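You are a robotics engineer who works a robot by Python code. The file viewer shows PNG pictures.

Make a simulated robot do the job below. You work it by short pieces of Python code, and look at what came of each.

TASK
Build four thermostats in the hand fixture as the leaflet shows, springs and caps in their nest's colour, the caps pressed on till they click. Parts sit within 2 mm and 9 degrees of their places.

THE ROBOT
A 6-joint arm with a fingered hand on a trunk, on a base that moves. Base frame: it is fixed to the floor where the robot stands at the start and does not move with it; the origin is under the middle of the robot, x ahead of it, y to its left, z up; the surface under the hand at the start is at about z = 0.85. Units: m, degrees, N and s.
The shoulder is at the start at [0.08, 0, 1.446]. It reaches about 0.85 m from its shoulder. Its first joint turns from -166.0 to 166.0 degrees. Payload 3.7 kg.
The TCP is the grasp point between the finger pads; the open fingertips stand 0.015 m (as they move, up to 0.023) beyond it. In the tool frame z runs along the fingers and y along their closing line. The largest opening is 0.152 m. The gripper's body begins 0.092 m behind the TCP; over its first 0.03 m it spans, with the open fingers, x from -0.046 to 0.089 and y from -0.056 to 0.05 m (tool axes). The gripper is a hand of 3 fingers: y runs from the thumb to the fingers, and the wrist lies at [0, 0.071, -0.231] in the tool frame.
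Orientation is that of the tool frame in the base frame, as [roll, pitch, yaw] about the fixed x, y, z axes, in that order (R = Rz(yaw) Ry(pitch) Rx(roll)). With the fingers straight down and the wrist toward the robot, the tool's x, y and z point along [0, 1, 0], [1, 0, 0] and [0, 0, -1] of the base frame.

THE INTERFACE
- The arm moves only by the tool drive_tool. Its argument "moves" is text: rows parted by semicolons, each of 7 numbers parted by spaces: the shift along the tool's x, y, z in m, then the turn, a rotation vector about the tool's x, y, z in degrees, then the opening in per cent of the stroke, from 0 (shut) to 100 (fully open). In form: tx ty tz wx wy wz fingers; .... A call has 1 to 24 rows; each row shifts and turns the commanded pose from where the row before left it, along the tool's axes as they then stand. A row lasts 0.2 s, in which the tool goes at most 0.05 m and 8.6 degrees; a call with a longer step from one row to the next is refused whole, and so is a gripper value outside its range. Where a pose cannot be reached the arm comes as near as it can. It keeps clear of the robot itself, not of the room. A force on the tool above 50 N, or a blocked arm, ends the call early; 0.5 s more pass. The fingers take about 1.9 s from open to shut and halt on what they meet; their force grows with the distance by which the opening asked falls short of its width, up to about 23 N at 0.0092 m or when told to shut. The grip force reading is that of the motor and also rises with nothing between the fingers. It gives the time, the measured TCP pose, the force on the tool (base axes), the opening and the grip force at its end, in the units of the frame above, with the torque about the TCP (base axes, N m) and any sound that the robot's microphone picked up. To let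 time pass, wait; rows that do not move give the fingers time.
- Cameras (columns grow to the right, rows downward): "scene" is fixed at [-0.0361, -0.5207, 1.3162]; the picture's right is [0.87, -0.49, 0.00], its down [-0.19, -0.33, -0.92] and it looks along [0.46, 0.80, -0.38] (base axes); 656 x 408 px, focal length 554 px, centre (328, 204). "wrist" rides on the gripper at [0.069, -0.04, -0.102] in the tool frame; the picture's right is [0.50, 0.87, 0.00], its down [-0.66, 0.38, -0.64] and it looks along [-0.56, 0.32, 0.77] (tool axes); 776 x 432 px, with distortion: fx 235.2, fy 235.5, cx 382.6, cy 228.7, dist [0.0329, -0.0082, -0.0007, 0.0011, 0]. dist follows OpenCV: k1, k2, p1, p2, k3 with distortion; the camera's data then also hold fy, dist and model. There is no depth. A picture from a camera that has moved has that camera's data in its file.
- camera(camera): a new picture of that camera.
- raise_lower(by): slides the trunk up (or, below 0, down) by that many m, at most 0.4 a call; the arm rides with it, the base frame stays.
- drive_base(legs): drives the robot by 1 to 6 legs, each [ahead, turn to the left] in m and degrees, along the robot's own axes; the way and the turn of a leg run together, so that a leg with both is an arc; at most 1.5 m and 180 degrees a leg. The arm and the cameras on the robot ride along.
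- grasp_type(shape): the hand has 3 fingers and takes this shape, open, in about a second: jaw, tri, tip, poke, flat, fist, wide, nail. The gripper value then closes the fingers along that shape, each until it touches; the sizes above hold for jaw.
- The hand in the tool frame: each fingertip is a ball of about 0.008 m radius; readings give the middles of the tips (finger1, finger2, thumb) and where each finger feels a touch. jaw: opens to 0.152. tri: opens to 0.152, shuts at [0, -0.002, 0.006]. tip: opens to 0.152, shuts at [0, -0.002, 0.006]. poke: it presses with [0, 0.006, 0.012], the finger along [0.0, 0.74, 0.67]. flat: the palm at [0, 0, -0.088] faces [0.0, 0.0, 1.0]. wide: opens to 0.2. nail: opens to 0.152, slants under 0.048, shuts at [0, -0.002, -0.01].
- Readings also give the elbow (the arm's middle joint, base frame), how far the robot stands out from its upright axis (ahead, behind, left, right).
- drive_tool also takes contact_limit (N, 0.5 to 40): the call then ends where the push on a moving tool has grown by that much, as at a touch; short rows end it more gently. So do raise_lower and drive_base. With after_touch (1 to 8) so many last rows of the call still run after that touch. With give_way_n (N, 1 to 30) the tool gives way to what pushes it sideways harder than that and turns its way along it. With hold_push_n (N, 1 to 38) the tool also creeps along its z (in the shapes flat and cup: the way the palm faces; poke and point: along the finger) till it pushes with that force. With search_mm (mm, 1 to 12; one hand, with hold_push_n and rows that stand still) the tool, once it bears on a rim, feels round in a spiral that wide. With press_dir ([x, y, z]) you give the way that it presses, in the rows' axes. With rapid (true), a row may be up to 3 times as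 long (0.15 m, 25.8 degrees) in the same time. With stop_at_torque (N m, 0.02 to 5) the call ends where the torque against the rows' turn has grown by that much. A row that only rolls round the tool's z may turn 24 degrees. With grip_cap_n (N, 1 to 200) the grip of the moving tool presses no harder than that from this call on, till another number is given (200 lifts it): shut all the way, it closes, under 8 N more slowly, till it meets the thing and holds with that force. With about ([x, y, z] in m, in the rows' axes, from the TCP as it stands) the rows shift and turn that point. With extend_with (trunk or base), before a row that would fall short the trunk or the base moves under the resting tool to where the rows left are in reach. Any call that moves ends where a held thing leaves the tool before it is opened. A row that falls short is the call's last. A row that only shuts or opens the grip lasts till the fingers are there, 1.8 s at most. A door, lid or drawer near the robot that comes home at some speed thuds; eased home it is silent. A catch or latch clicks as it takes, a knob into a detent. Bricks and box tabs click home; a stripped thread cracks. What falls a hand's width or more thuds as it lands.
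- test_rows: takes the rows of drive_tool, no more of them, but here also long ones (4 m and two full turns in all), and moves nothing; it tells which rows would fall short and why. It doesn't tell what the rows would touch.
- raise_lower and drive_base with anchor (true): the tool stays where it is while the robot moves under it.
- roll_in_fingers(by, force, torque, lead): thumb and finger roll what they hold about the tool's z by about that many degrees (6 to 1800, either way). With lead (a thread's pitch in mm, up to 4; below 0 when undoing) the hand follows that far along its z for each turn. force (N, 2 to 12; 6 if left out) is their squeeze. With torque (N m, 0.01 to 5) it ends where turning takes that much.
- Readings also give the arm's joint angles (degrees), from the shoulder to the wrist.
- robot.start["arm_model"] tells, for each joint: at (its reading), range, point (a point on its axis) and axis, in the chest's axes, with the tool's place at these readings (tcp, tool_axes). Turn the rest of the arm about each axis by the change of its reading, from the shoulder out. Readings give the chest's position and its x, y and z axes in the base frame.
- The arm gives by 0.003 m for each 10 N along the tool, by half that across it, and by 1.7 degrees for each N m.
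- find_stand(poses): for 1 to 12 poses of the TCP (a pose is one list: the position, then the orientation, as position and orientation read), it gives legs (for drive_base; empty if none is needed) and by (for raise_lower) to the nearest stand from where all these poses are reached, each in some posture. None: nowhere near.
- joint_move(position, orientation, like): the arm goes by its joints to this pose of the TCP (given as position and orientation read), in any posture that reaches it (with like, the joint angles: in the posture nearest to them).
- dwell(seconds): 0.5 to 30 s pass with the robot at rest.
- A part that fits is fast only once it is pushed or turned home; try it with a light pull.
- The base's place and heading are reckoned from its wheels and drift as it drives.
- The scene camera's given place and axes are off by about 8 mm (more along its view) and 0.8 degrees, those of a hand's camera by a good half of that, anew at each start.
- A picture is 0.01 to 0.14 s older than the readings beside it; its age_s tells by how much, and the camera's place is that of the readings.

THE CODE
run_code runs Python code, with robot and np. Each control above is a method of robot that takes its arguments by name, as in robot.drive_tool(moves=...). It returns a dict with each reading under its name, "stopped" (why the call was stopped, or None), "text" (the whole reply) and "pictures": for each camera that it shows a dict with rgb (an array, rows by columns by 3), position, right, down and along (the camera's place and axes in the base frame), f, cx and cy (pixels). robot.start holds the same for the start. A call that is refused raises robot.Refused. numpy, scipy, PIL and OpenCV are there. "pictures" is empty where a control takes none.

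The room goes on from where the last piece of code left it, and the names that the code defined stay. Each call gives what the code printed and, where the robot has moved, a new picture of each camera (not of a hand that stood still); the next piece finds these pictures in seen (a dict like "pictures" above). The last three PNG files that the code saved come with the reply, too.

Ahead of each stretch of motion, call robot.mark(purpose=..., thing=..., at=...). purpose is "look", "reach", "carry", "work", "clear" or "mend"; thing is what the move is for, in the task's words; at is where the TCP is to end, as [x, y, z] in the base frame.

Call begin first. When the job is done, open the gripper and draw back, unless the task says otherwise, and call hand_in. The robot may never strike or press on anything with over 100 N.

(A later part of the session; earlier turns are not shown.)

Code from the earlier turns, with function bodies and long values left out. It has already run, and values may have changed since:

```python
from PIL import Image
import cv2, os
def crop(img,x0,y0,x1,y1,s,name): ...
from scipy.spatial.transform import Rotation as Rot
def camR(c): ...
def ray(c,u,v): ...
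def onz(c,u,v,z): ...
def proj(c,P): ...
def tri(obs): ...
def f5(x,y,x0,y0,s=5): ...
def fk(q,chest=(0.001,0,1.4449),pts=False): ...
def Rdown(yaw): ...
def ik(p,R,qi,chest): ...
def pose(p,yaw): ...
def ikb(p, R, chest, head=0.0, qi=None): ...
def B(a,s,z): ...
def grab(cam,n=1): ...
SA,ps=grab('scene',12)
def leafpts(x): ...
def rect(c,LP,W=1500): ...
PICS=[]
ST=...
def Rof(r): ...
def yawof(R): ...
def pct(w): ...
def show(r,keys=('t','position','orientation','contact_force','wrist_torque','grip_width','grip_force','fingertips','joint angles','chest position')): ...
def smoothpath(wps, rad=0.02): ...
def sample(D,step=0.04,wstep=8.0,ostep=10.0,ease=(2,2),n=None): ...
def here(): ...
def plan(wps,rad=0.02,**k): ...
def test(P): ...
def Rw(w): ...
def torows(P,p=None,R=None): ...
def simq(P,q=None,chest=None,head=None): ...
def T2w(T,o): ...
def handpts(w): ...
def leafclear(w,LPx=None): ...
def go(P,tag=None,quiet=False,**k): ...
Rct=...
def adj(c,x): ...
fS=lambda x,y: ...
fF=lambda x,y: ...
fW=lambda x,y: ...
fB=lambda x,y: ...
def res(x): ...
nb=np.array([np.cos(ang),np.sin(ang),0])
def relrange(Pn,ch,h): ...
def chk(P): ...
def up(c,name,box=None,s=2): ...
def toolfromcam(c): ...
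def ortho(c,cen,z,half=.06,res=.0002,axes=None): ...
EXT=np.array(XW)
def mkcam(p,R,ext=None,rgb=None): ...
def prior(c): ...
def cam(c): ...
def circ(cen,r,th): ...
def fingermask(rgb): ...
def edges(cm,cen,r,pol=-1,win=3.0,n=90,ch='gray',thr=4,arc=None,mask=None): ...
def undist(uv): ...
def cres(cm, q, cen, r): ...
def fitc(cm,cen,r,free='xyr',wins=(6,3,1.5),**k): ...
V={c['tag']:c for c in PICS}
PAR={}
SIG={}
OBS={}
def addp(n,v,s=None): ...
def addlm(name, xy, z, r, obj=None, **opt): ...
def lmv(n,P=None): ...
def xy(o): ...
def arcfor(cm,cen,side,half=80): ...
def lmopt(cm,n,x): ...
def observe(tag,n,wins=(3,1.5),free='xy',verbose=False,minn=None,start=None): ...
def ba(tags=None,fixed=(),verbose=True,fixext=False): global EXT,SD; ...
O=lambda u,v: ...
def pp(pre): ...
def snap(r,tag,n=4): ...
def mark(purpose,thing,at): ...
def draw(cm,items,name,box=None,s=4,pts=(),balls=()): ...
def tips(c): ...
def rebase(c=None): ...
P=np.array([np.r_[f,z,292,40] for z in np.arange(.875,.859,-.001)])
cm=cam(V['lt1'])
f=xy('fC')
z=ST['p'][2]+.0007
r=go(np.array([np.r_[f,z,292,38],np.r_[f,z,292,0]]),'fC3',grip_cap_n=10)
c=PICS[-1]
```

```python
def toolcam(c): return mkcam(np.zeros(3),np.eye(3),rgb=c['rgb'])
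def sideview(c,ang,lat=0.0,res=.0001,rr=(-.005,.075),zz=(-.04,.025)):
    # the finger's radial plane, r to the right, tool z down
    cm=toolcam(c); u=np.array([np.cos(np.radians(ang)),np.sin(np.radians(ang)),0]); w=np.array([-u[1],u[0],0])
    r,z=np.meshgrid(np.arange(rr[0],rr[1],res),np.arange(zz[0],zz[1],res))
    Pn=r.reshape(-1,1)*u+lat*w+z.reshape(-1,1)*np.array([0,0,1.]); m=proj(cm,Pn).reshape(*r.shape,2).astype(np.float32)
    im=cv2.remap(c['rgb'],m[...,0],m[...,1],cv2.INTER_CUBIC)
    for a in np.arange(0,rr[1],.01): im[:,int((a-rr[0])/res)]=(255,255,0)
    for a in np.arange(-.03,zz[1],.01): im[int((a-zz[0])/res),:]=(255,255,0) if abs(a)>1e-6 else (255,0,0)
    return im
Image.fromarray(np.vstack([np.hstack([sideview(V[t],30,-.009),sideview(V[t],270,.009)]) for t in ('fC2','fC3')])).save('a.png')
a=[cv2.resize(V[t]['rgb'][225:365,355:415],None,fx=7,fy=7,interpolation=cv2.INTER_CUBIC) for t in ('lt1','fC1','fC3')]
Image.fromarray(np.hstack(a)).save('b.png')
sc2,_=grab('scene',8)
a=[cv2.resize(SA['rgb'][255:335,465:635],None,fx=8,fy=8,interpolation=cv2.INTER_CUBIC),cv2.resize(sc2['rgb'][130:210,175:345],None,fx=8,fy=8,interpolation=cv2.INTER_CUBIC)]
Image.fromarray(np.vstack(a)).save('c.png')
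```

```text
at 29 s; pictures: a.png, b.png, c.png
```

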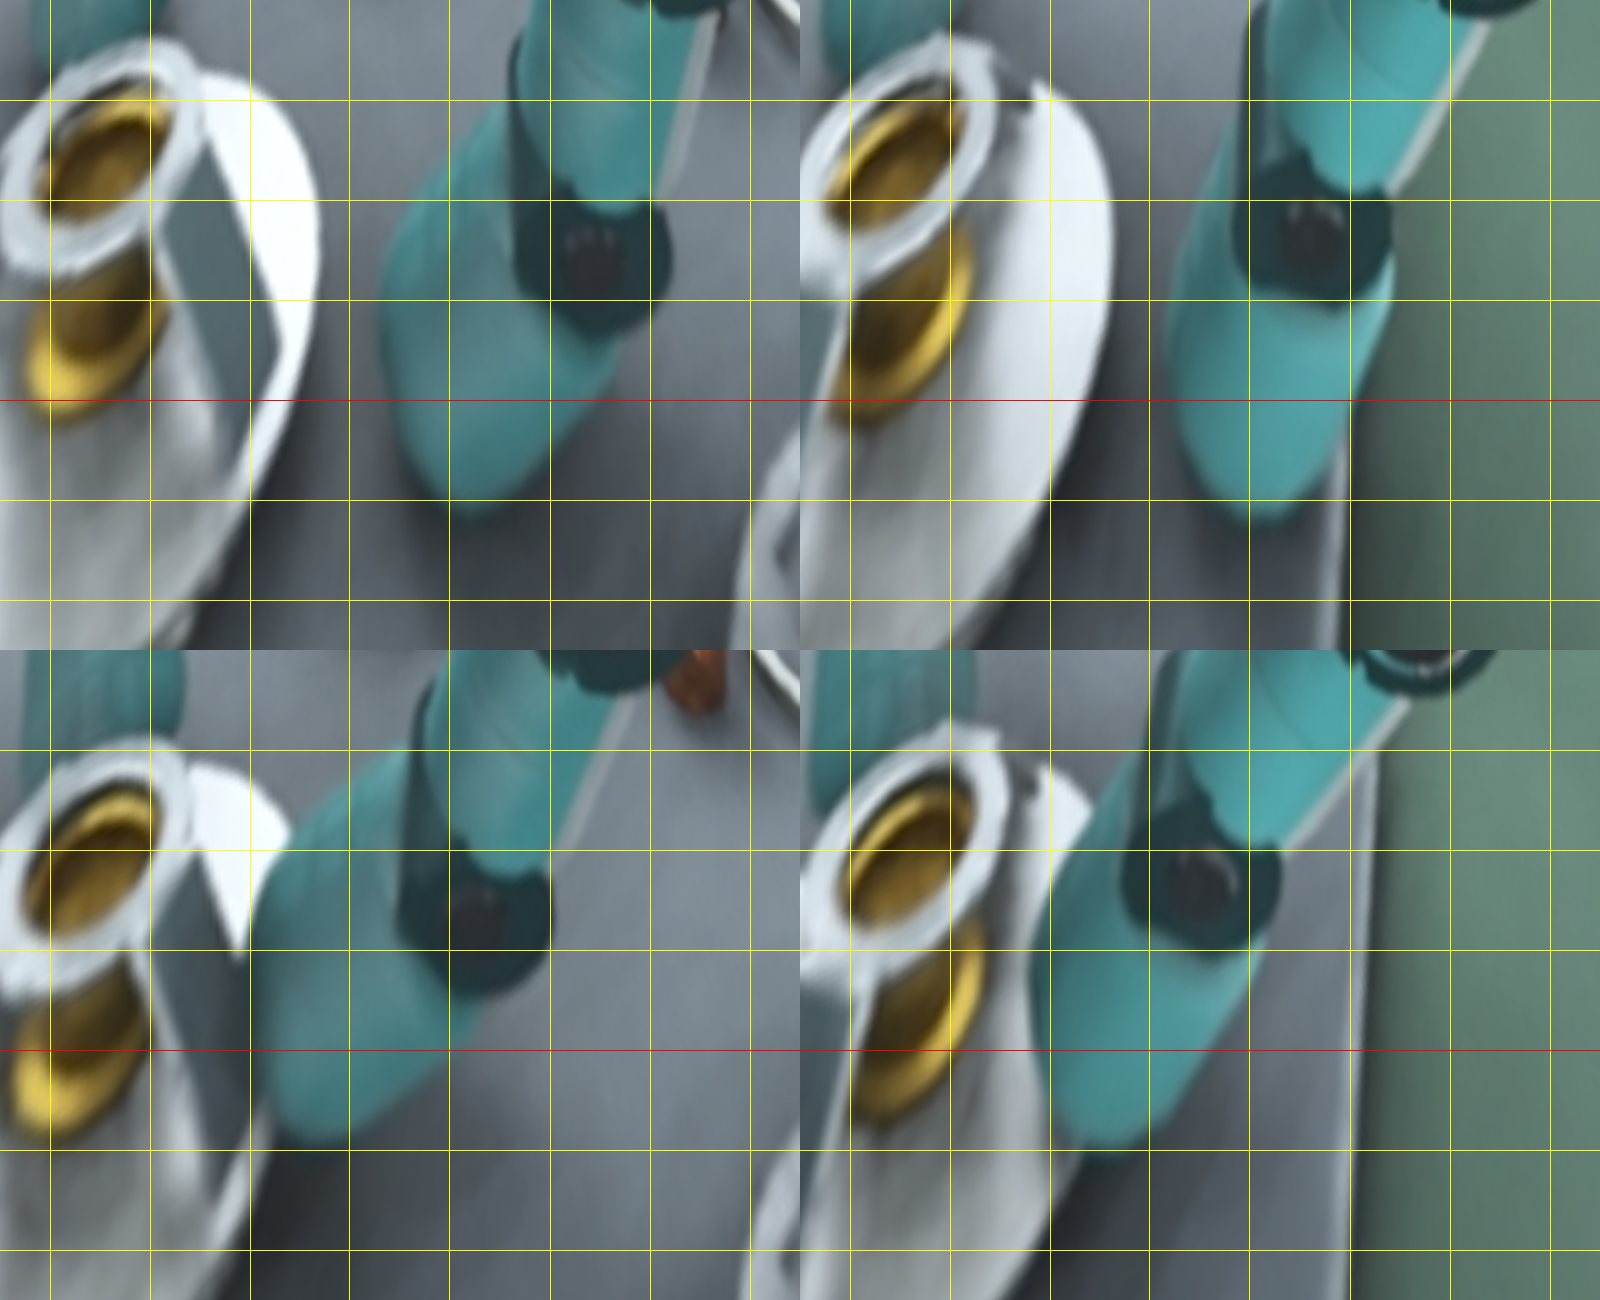

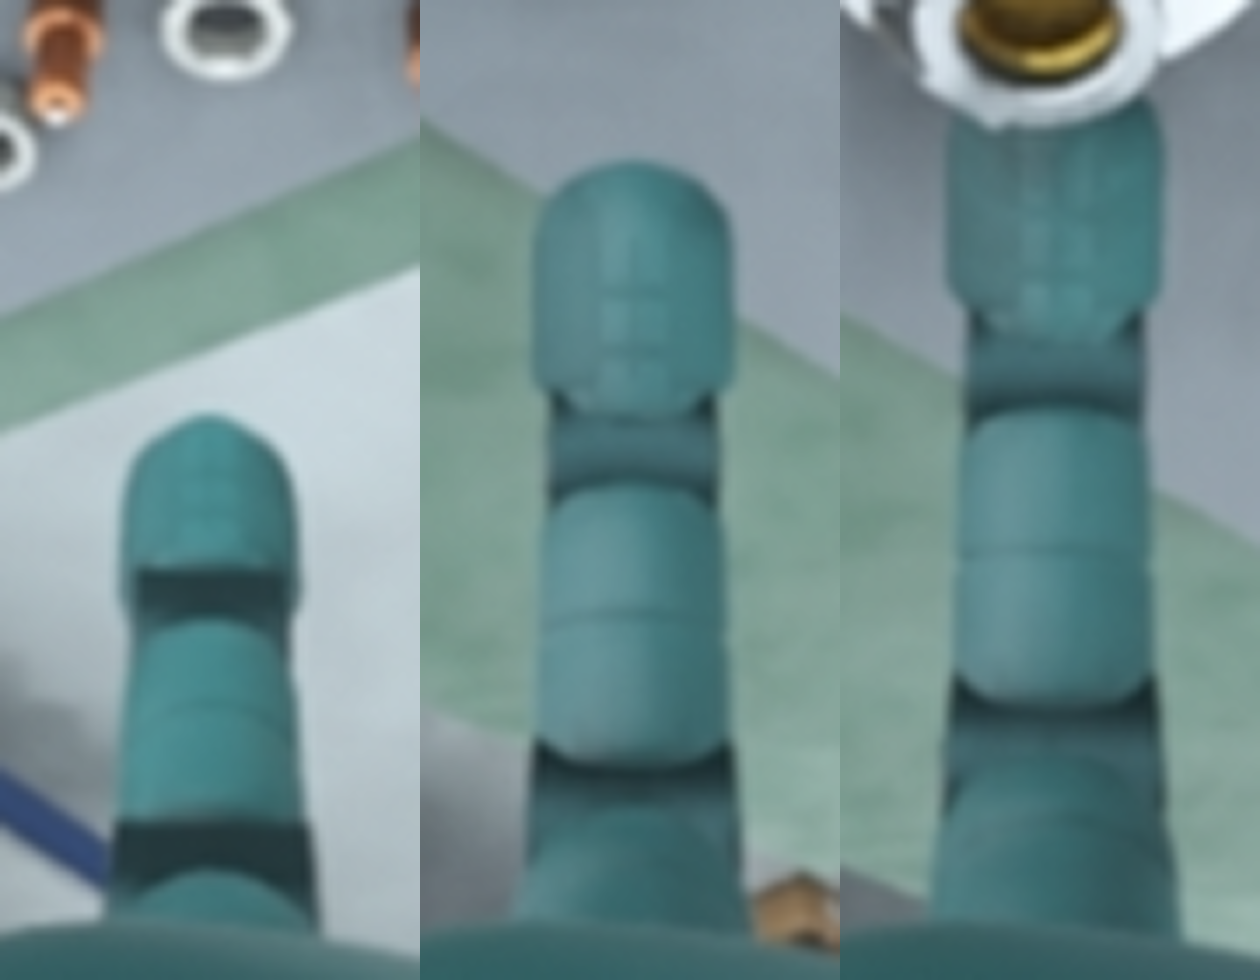

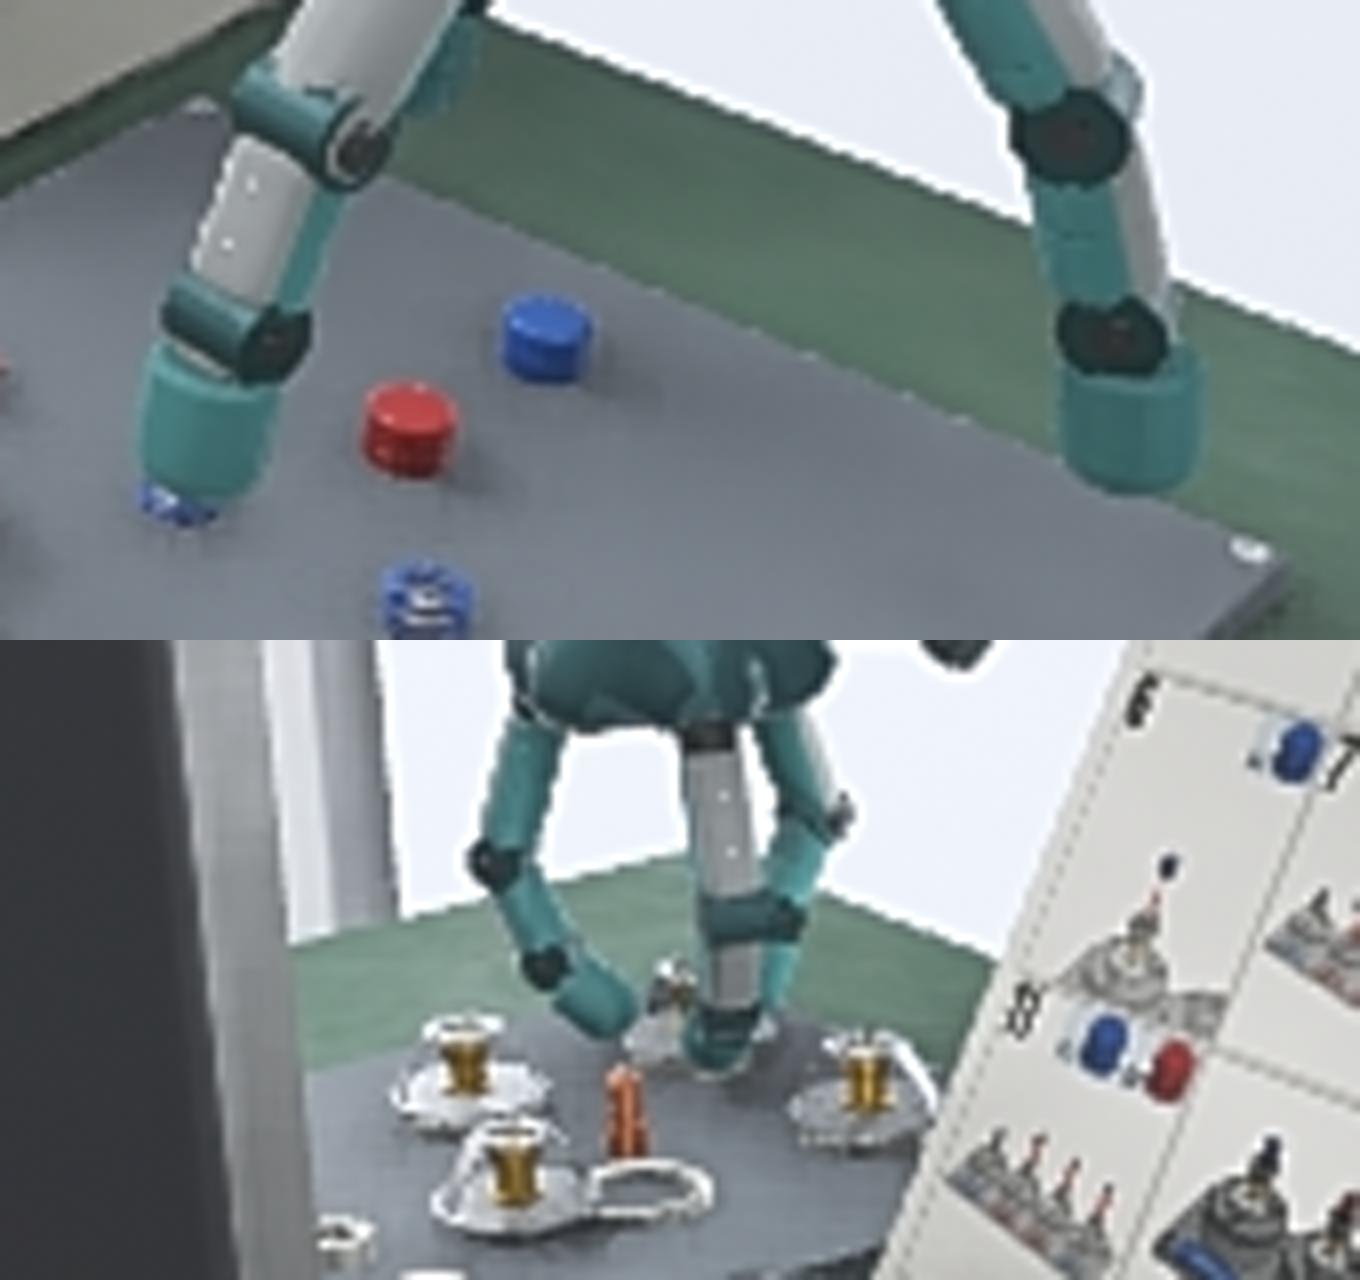

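```python
for n in ['fB','fD','fA','h3','h3o','h2o','bigringin','fAtopo','fBtopo']: observe('fC3',n,wins=(5,3,1.5),verbose=False,minn=.35)
ba(verbose=2)
c=V['fC3']; cm=cam(c); print(c['pose'][0],V['fC2']['pose'][0]); print(np.array(tips(c)))
print(lmv('fC'),lmv('fCtopo'))
x,E,e=fitc(cm,lmv('fC')[:3],PAR['r.fl'],free='xyz',wins=(3,1.5),thr=8,n=120); print(x,len(E),e)
# tray height from the foot of the holders
for t in ['fC1','fC2','fC3','lt1']:
    cm2=cam(V[t]); x2,E2,e=fitc(cm2,np.r_[xy('h3'),.8583],PAR['r.hold'],free='z',wins=(3,1.5),pol=0,thr=3,n=24,arc=arcfor(cm2,xy('h3'),'near',60)); print(t,x2,len(E2),e)
pp(['z.fl','z.hold'])
draw(cm,[lmv('fC'),lmv('fCtopo')],'a.png',(290,150,490,290),7,pts=[E],balls=tips(c))
draw(cam(V['fC2']),[np.r_[xy('fC'),.858,.0205],lmv('fC')],'b.png',(290,150,490,290),7,balls=tips(V['fC2']))
up(V['fC2'],'c.png',(450,0,620,160),7)
```

```text
ext [ -0.69   0.3  -11.35  -2.93  -1.56  -9.81] sd [0.43 0.48 0.36 1.2  1.02 1.04]
  fC1 [-0.29 -0.05 -0.2   1.54 -1.41  0.39]
  fC2 [ 0.48 -0.37  0.09 -0.93  0.57  0.08]
  fC3 [ 0.29  0.31  0.5   0.13  0.16 -0.39]
  leaf [-0.1  -0.    0.44 -0.71 -0.34  0.8 ]
  lt1 [-0.63  0.2  -0.48 -0.68  0.15 -0.67]
  n1a [ 0.3  -0.23  0.05  0.26  0.2   0.99]
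  n4a [-0.14  0.16 -0.15  0.54  0.26 -0.1 ]
  start [ 0.09  0.01 -0.14 -0.02 -0.18 -0.91]
worst [('lt1', 'fBtopo', 0.49), ('fC2', 'h3', 0.45), ('fC2', 'h3o', 0.39), ('n1a', 'fA', 0.38), ('fC1', 'fCtopo', 0.37), ('fC3', 'h3', 0.37), ('lt1', 'n1', 0.35), ('fC3', 'h3o', 0.35)]
[0.4528 0.6858 0.8787] [0.4535 0.6856 0.8739]
[[0.4499 0.663  0.875 ]
 [0.4344 0.7009 0.8749]
 [0.4744 0.6948 0.8754]]
[0.4528 0.6855 0.8678 0.0235] [0.4528 0.6855 0.8881 0.0102]
[0.4533 0.6863 0.8678 0.0235] 43 0.1797599655033903
fC1 [0.3125 0.5374 0.8591 0.0104] 13 0.17602888698128358
fC2 [0.3125 0.5374 0.8591 0.0104] 15 0.24352751563661482
fC3 [0.3125 0.5374 0.859  0.0104] 17 0.14940949614850266
lt1 [0.3125 0.5374 0.8594 0.0104] 19 0.08060308365927801
z.flA 867.73±0.33; z.flB 867.49±0.38; z.flC 867.81±0.46; z.flD 867.75±0.41; z.hold 865.81±0.30
at 29 s; pictures: a.png, b.png, c.png
```

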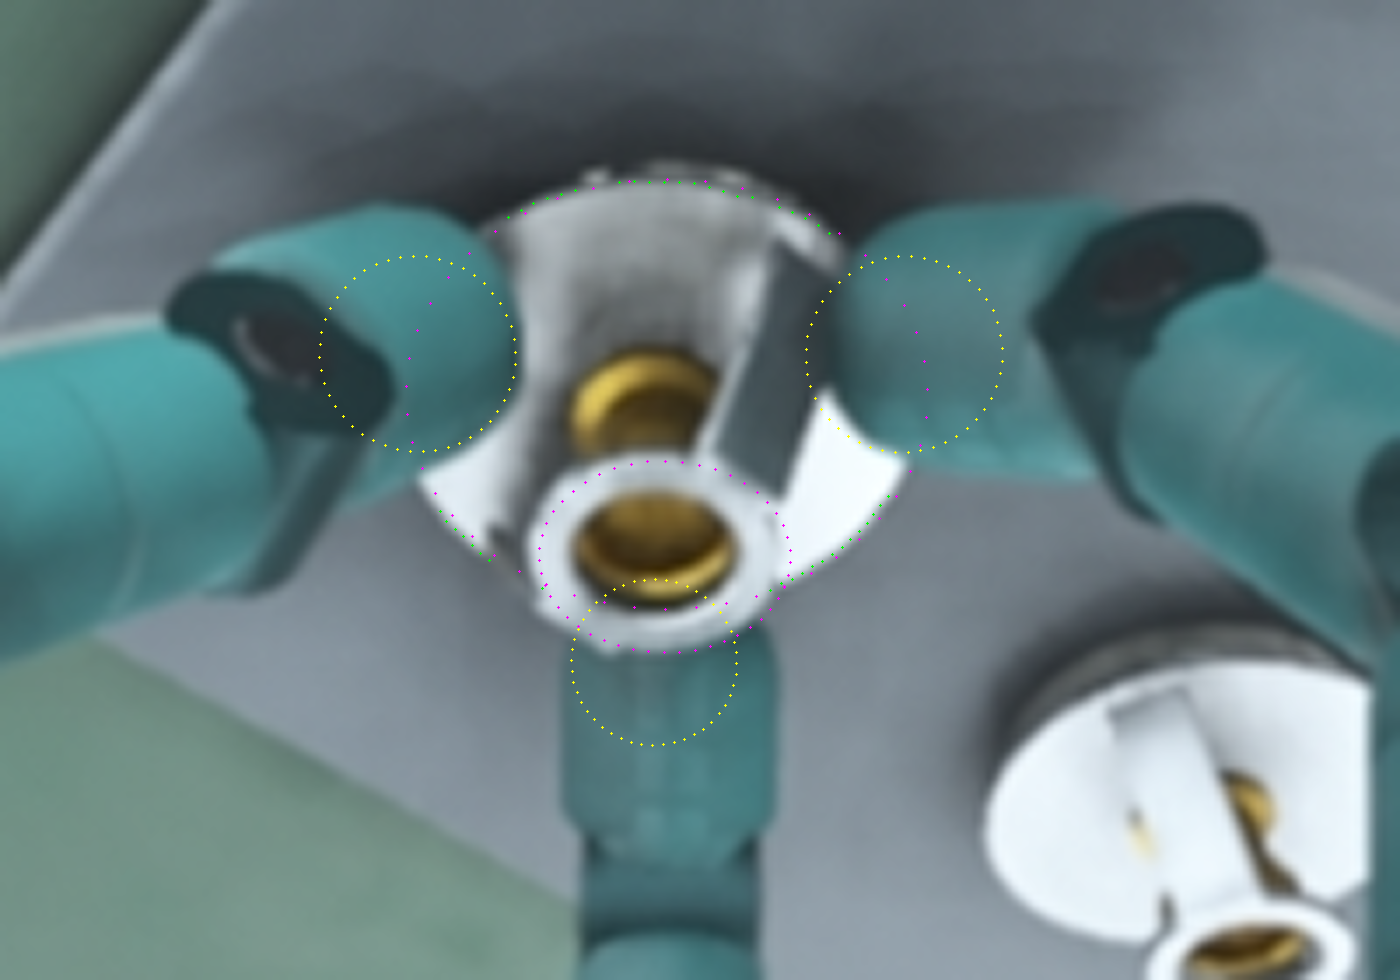

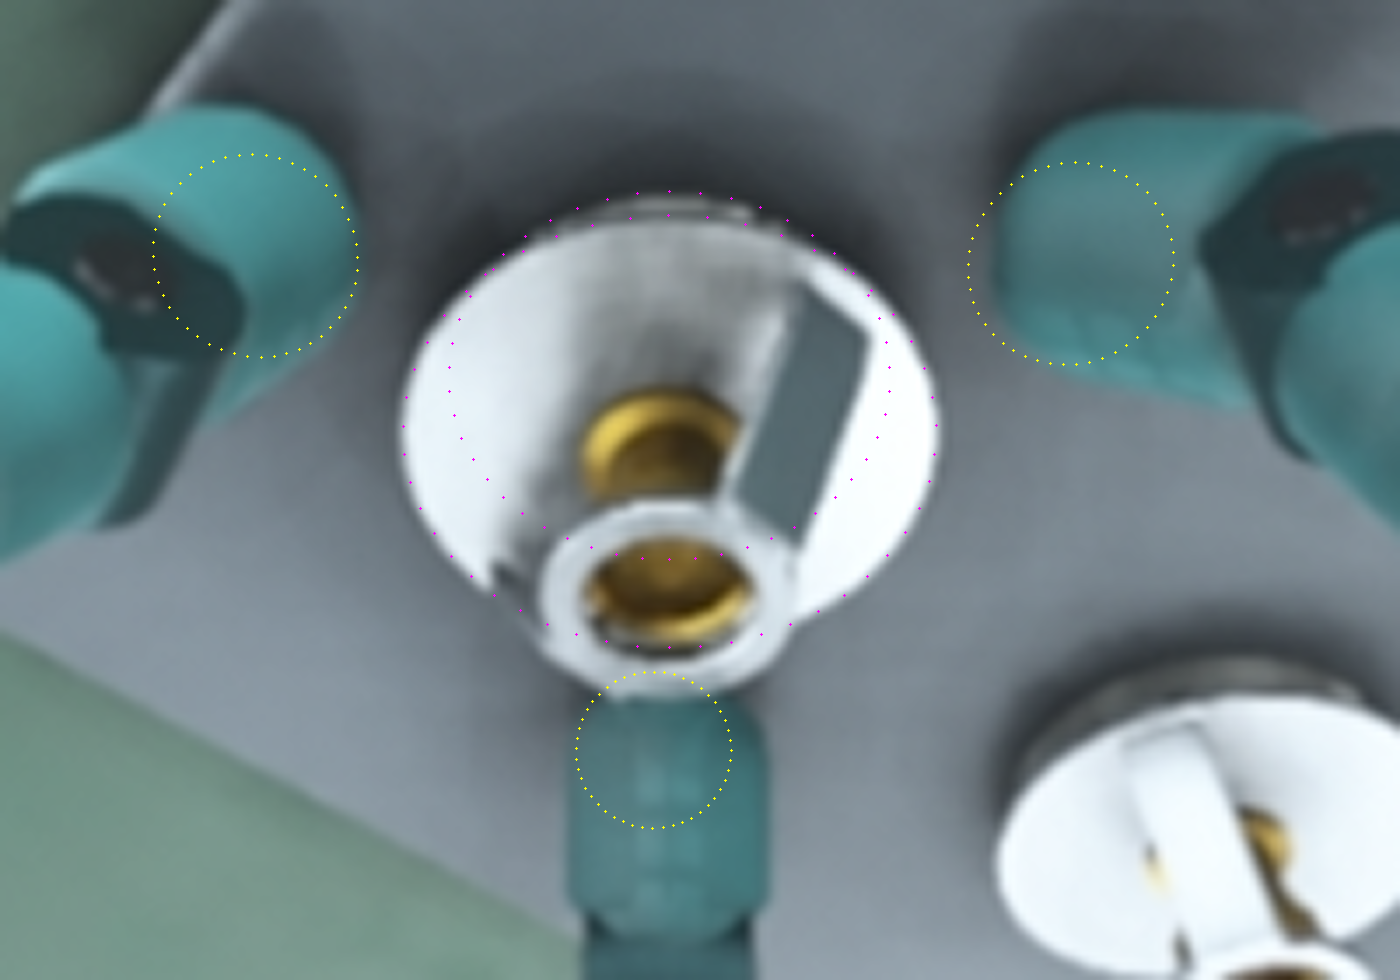

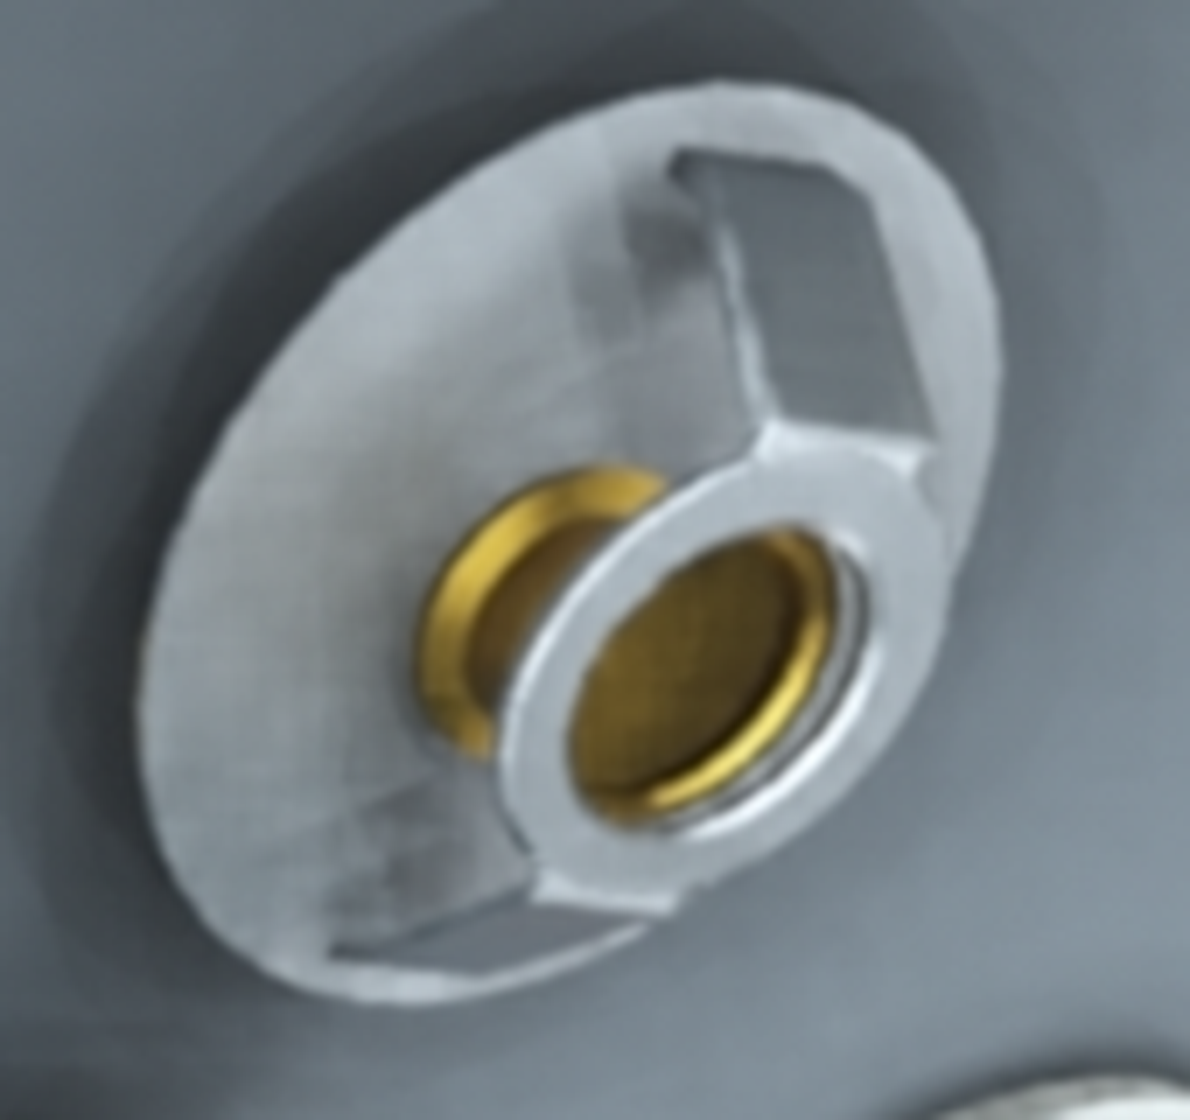

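```python
def bridge(c,cen,zf,zt,name=None):
    # angle of the bridge from top views at flange and ring height
    cm=cam(c); ims=[ortho(cm,cen,z,.028,.00008) for z in (zf,zt)]
    for im in ims: n=im.shape[0]; im[n//2,:]=(255,0,0); im[:,n//2]=(255,0,0)
    return np.hstack(ims)
Image.fromarray(np.vstack([bridge(V[t],xy('fC'),.8677,.888) for t in ('lt1','fC2')])).save('a.png')
f=np.array([.4533,.6863])-.0015*nb[:2]
P=np.array([np.r_[f,.880,291,30],np.r_[f,.8832,286,32],np.r_[f,.8832,280,32]])
assert chk(P); print(simq(P)[-1]); test(P)
```

```text
rows 3 ik err 0.0 q min [   8.   41.   43.  -33.  -62. -136.] max [   9.   44.   47.  -26.  -57. -123.] leaf 0.07
[   0.4518    0.686     0.8832  280.       32.        7.7956   43.7645   42.8386  -32.7522  -61.5039 -122.8369    0.    ]
3 every row is in reach
fingertips at the last pose, as now bent (base frame): [[0.443, 0.664, 0.879], [0.435, 0.704, 0.879], [0.474, 0.69, 0.879]]
at 29 s; pictures: scene, wrist, a.png
```

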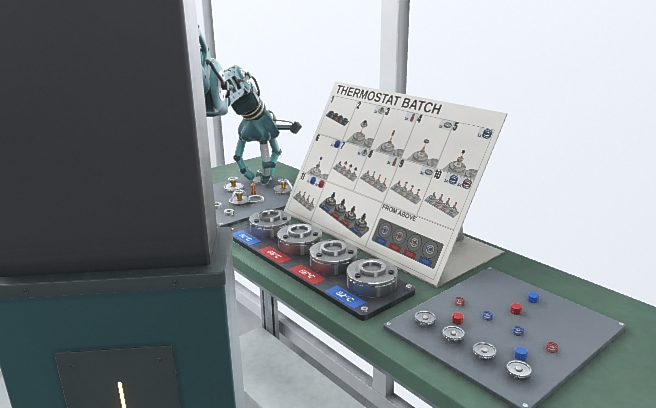

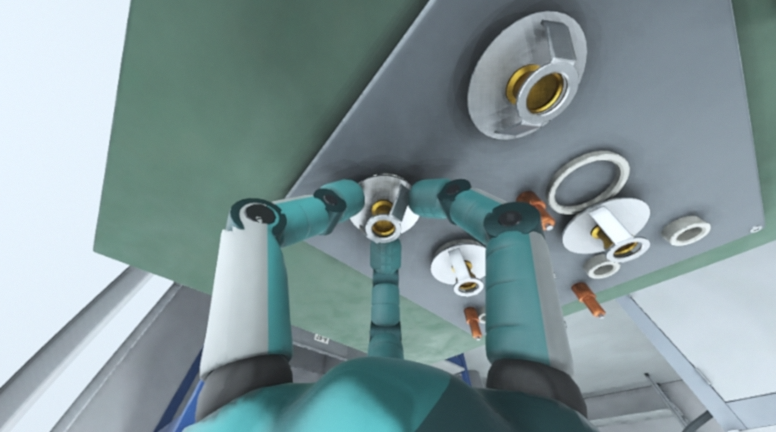

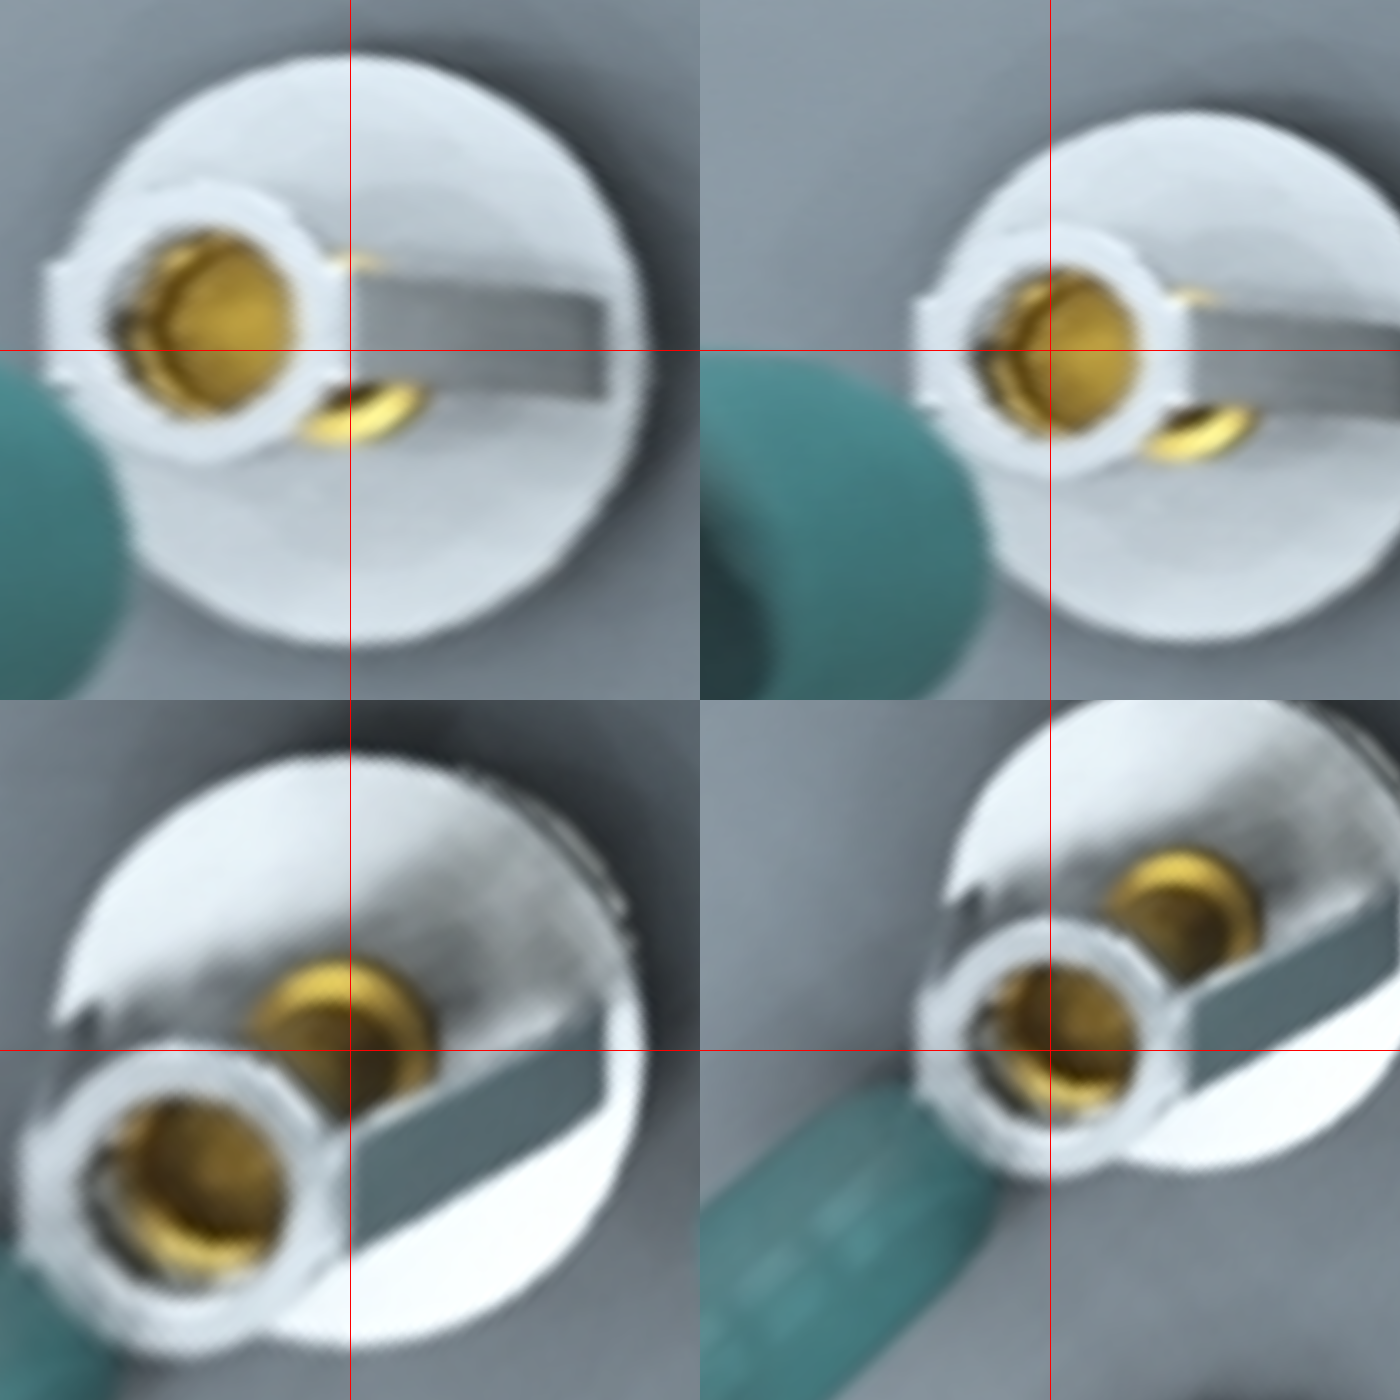

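```python
P[:,3]+=[0,0,.5]
mark('mend','frame',P[-1])
r=go(P,'fC4')
if 'touch' not in r or all(t is None or t=='-' for t in r['touch']):
    r=go(np.array([np.r_[P[-1,:4],0]]),'fC5',grip_cap_n=7.5)
c=PICS[-1]; draw(cam(c),[],'a.png',(290,150,490,290),7,balls=tips(c))
```

```text
t: 30.1
position: [0.4512, 0.6871, 0.8819]
orientation: [-179.9, 0.1, -79.5]
contact_force: [0.3, 0.4, 0.2]
wrist_torque: [0.03, 0.01, 0.02]
grip_width: 0.0475
grip_force: 0.0
shape: jaw
fingertips: [[0.0281, 0.0165, 0.0056], [-0.0276, 0.0168, 0.0063], [0.0005, -0.0328, 0.0068]]
joint angles: [7.8, 42.8, 0.0, 44.3, -32.5, -61.6, -123.4]
elbow: [0.2415, 0.4543, 1.1591]
joints allow a turn about the tool's z of: [20.0, -30.0]
trunk travel left (down, up): [-0.747, 0.093]
robot x, y, heading: [0.0723, 0.1652, 65.5]
stands out: [0.685, 0.268, 0.304, 0.304]
chest position: [0.0729, 0.1627, 1.3867]
chest axes: [[0.4127, 0.9109, -0.0003], [-0.9109, 0.4127, 0.0001], [0.0002, 0.0002, 1.0]]
meas-cmd mm [-0.6251  1.0734 -1.3   ] deg [ 0.12 -0.08 -0.  ] stopped None
t: 31.4
position: [0.4523, 0.6857, 0.8821]
orientation: [-179.9, 0.1, -79.4]
contact_force: [0.4, 0.3, 2.5]
mean force: [0.19, 0.08, 0.96]
wrist_torque: [0.0, -0.01, -0.05]
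grip_width: 0.0268
grip_force: 5.3
shape: jaw
fingertips: [[0.0202, 0.012, 0.0069], [-0.0216, 0.0121, 0.007], [0.0002, -0.023, 0.0067]]
touch: [[0.0188, 0.0125, 0.0154], [-0.0193, 0.0133, 0.0161], [0.0003, -0.0239, 0.0161]]
joint angles: [7.9, 42.8, 0.0, 44.4, -32.4, -61.6, -123.6]
elbow: [0.2415, 0.4543, 1.1591]
joints allow a turn about the tool's z of: [20.0, -30.0]
trunk travel left (down, up): [-0.747, 0.093]
robot x, y, heading: [0.0723, 0.1652, 65.5]
stands out: [0.685, 0.268, 0.304, 0.304]
chest position: [0.0727, 0.1622, 1.3868]
chest axes: [[0.4127, 0.9109, 0.0001], [-0.9109, 0.4127, 0.0001], [0.0, -0.0002, 1.0]]
meas-cmd mm [ 0.4749 -0.3266 -1.1   ] deg [ 0.12 -0.08  0.1 ] stopped None
at 31 s; pictures: scene, wrist, a.png
```

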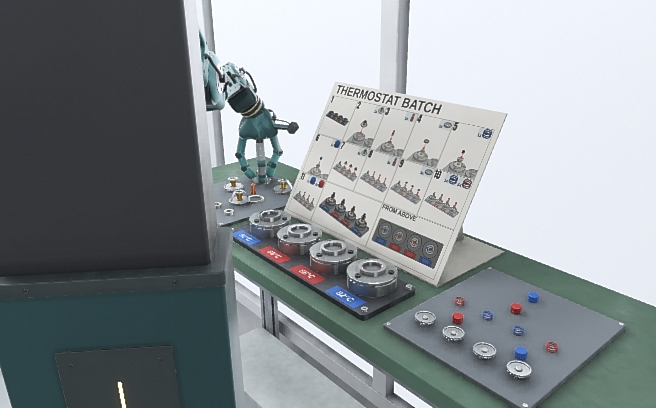

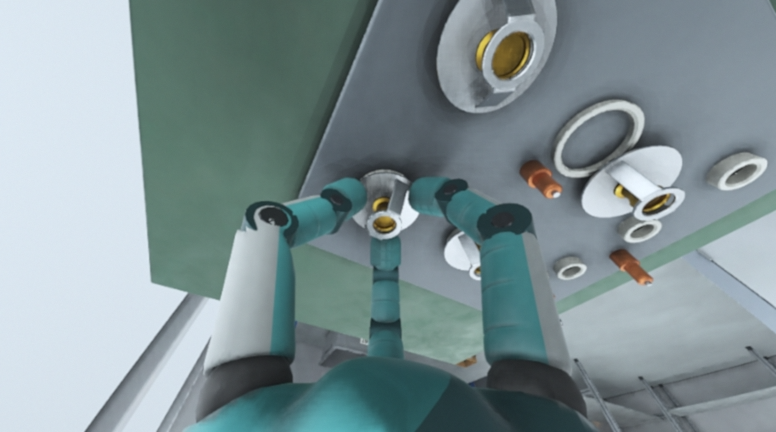

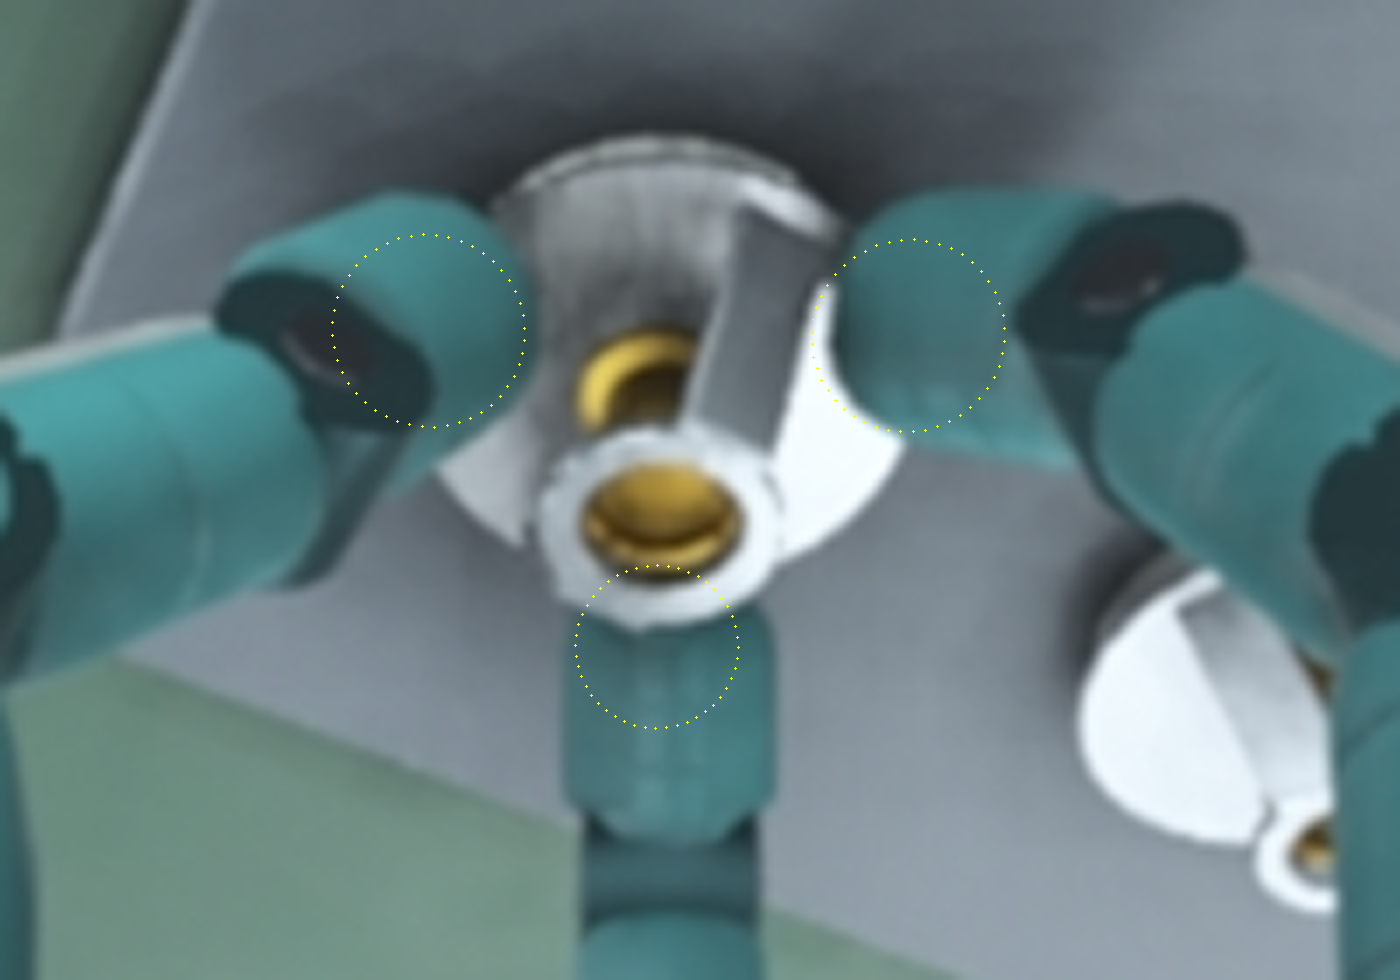

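```python
w=here(); w[2]+=.0027; w[4]=0
r=go(np.array([w,w]),'fC6',grip_cap_n=7.5)
c=PICS[-1]; draw(cam(c),[],'a.png',(290,150,490,290),7,balls=tips(c))
```

```text
t: 32.3
position: [0.4513, 0.6851, 0.885]
orientation: [-179.9, 0.1, -79.5]
contact_force: [1.0, 0.0, -0.6]
wrist_torque: [-0.01, -0.03, 0.01]
grip_width: 0.0276
grip_force: 7.3
shape: jaw
fingertips: [[0.0202, 0.012, 0.0069], [-0.0207, 0.012, 0.0059], [0.0002, -0.023, 0.0067]]
touch: [[0.0196, 0.0113, 0.0164], [-0.0193, 0.0136, 0.0151], [-0.0002, -0.0253, 0.016]]
joint angles: [7.8, 42.5, 0.0, 45.7, -32.2, -62.4, -124.1]
elbow: [0.2456, 0.4515, 1.161]
joints allow a turn about the tool's z of: [20.0, -30.0]
trunk travel left (down, up): [-0.747, 0.093]
robot x, y, heading: [0.0723, 0.1652, 65.5]
stands out: [0.685, 0.268, 0.304, 0.304]
chest position: [0.0733, 0.1625, 1.3868]
chest axes: [[0.4128, 0.9108, -0.0002], [-0.9108, 0.4128, 0.0004], [0.0005, 0.0, 1.0]]
meas-cmd mm [-0.5251 -0.9266 -0.9   ] deg [ 0.12 -0.08 -0.  ] stopped None
at 32 s; pictures: scene, wrist, a.png
```

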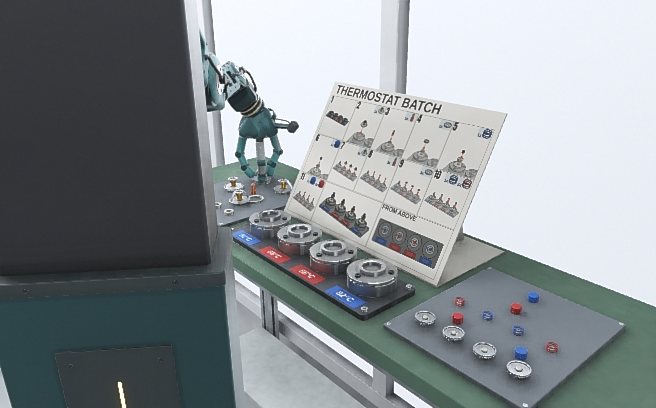

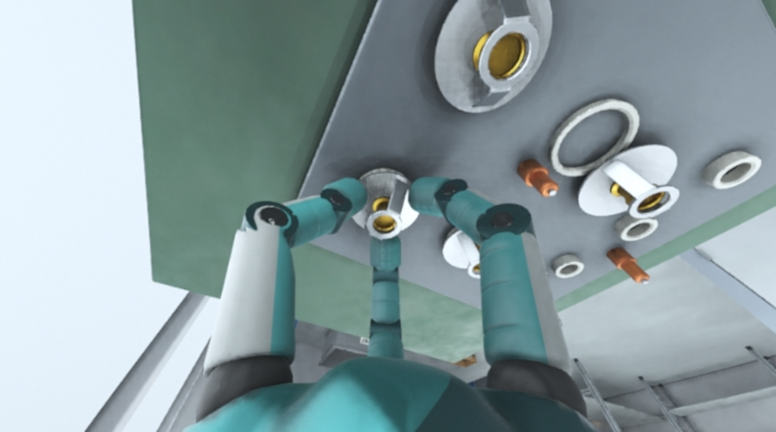

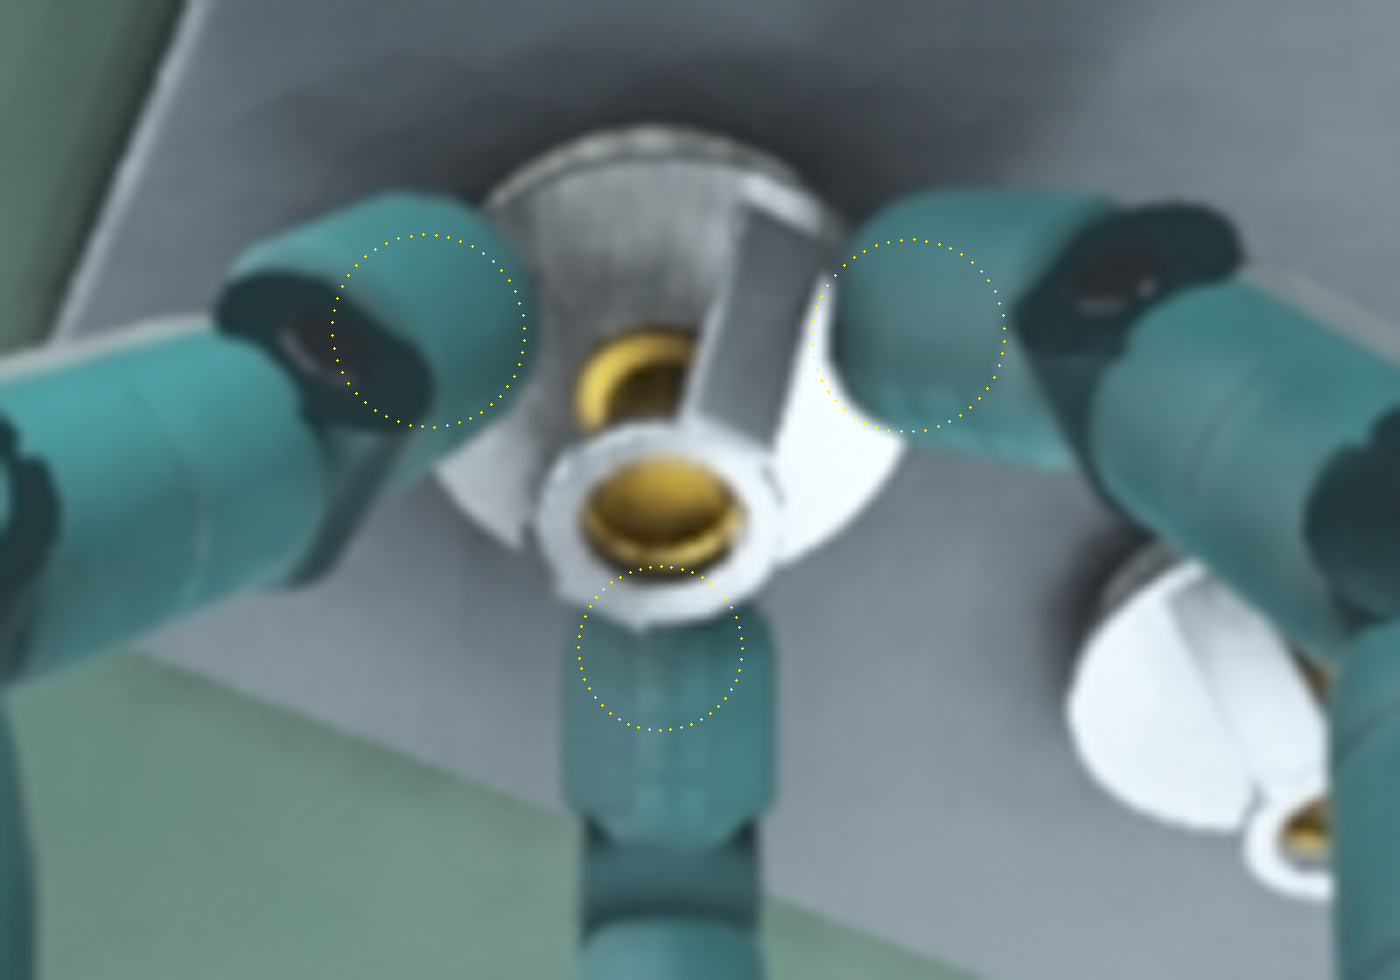

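```python
def levelcam(c):
    # camera of a picture in a frame with the TCP at the origin, z up along the hand's axis, yaw as in the base frame
    R=c['pose'][1] if 'pose' in c else prior(c)[1]
    return mkcam(np.zeros(3),Rdown(yawof(R)),rgb=c['rgb'])
def heldframe(c,name=None,z0=-.0144):
    cm=levelcam(c)
    x,E,e=fitc(cm,np.array([0,0,z0]),PAR['r.fl'],free='xyz',wins=(3,1.5),thr=8,n=150)
    x2,E2,e2=fitc(cm,np.array([0,0,x[2]+.0202]),.0102,free='xy',wins=(3,1.5),thr=6,n=60,arc=arcfor(cm,[0,0],'far',100))
    print(c['tag'],'flange',(x*1e3).round(2),len(E),round(e,2),'top',(x2*1e3).round(2),len(E2),round(e2,2))
    if name: draw(cm,[x,x2],name,(310,150,460,270),8,pts=[E,E2])
    return x,x2
for t in ('fC3','fC5','fC6'): heldframe(V[t],z0=-.011 if t=='fC3' else -.0144)
w=here()
P=plan([w+[0,0,.018,0,0]],step=.006,ease=(1,1))
mark('carry','frame',np.r_[xy('n1'),.9104])
r=go(P,'fC7')
heldframe(PICS[-1],'a.png')
```

```text
fC3 flange [  0.4    0.39 -10.93  23.52] 55 0.18 top [ 0.8   0.18  9.27 10.2 ] 17 0.19
fC5 flange [ -0.58   0.55 -15.61  23.52] 54 0.23 top [-0.44  0.59  4.59 10.2 ] 20 0.14
fC6 flange [  0.     0.06 -14.52  23.52] 57 0.21 top [ 0.42 -0.38  5.68 10.2 ] 19 0.11
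t: 33.8
position: [0.45, 0.6859, 0.9021]
orientation: [-179.9, 0.1, -79.4]
contact_force: [-0.4, 0.4, -0.3]
wrist_torque: [0.02, 0.06, 0.01]
grip_width: 0.0272
grip_force: 4.9
shape: jaw
fingertips: [[0.0202, 0.012, 0.0069], [-0.0207, 0.012, 0.0059], [0.0002, -0.023, 0.0067]]
touch: [[0.0188, 0.0119, 0.0156], [-0.0192, 0.0132, 0.0154], [-0.0004, -0.0232, 0.0164]]
joint angles: [7.8, 41.7, 0.0, 51.1, -31.0, -66.4, -126.9]
elbow: [0.2418, 0.4506, 1.1539]
joints allow a turn about the tool's z of: [30.0, -30.0]
trunk travel left (down, up): [-0.747, 0.093]
robot x, y, heading: [0.0723, 0.1652, 65.5]
stands out: [0.684, 0.268, 0.304, 0.304]
chest position: [0.0728, 0.1626, 1.3868]
chest axes: [[0.4126, 0.9109, -0.0001], [-0.9109, 0.4126, 0.0], [0.0001, 0.0001, 1.0]]
meas-cmd mm [-1.8251 -0.1266 -1.8   ] deg [ 0.12 -0.08  0.1 ] stopped None
fC7 flange [  0.4   -0.39 -13.94  23.52] 57 0.23 top [ 0.7  -1.07  6.26 10.2 ] 22 0.17
at 34 s; pictures: scene, wrist, a.png
```

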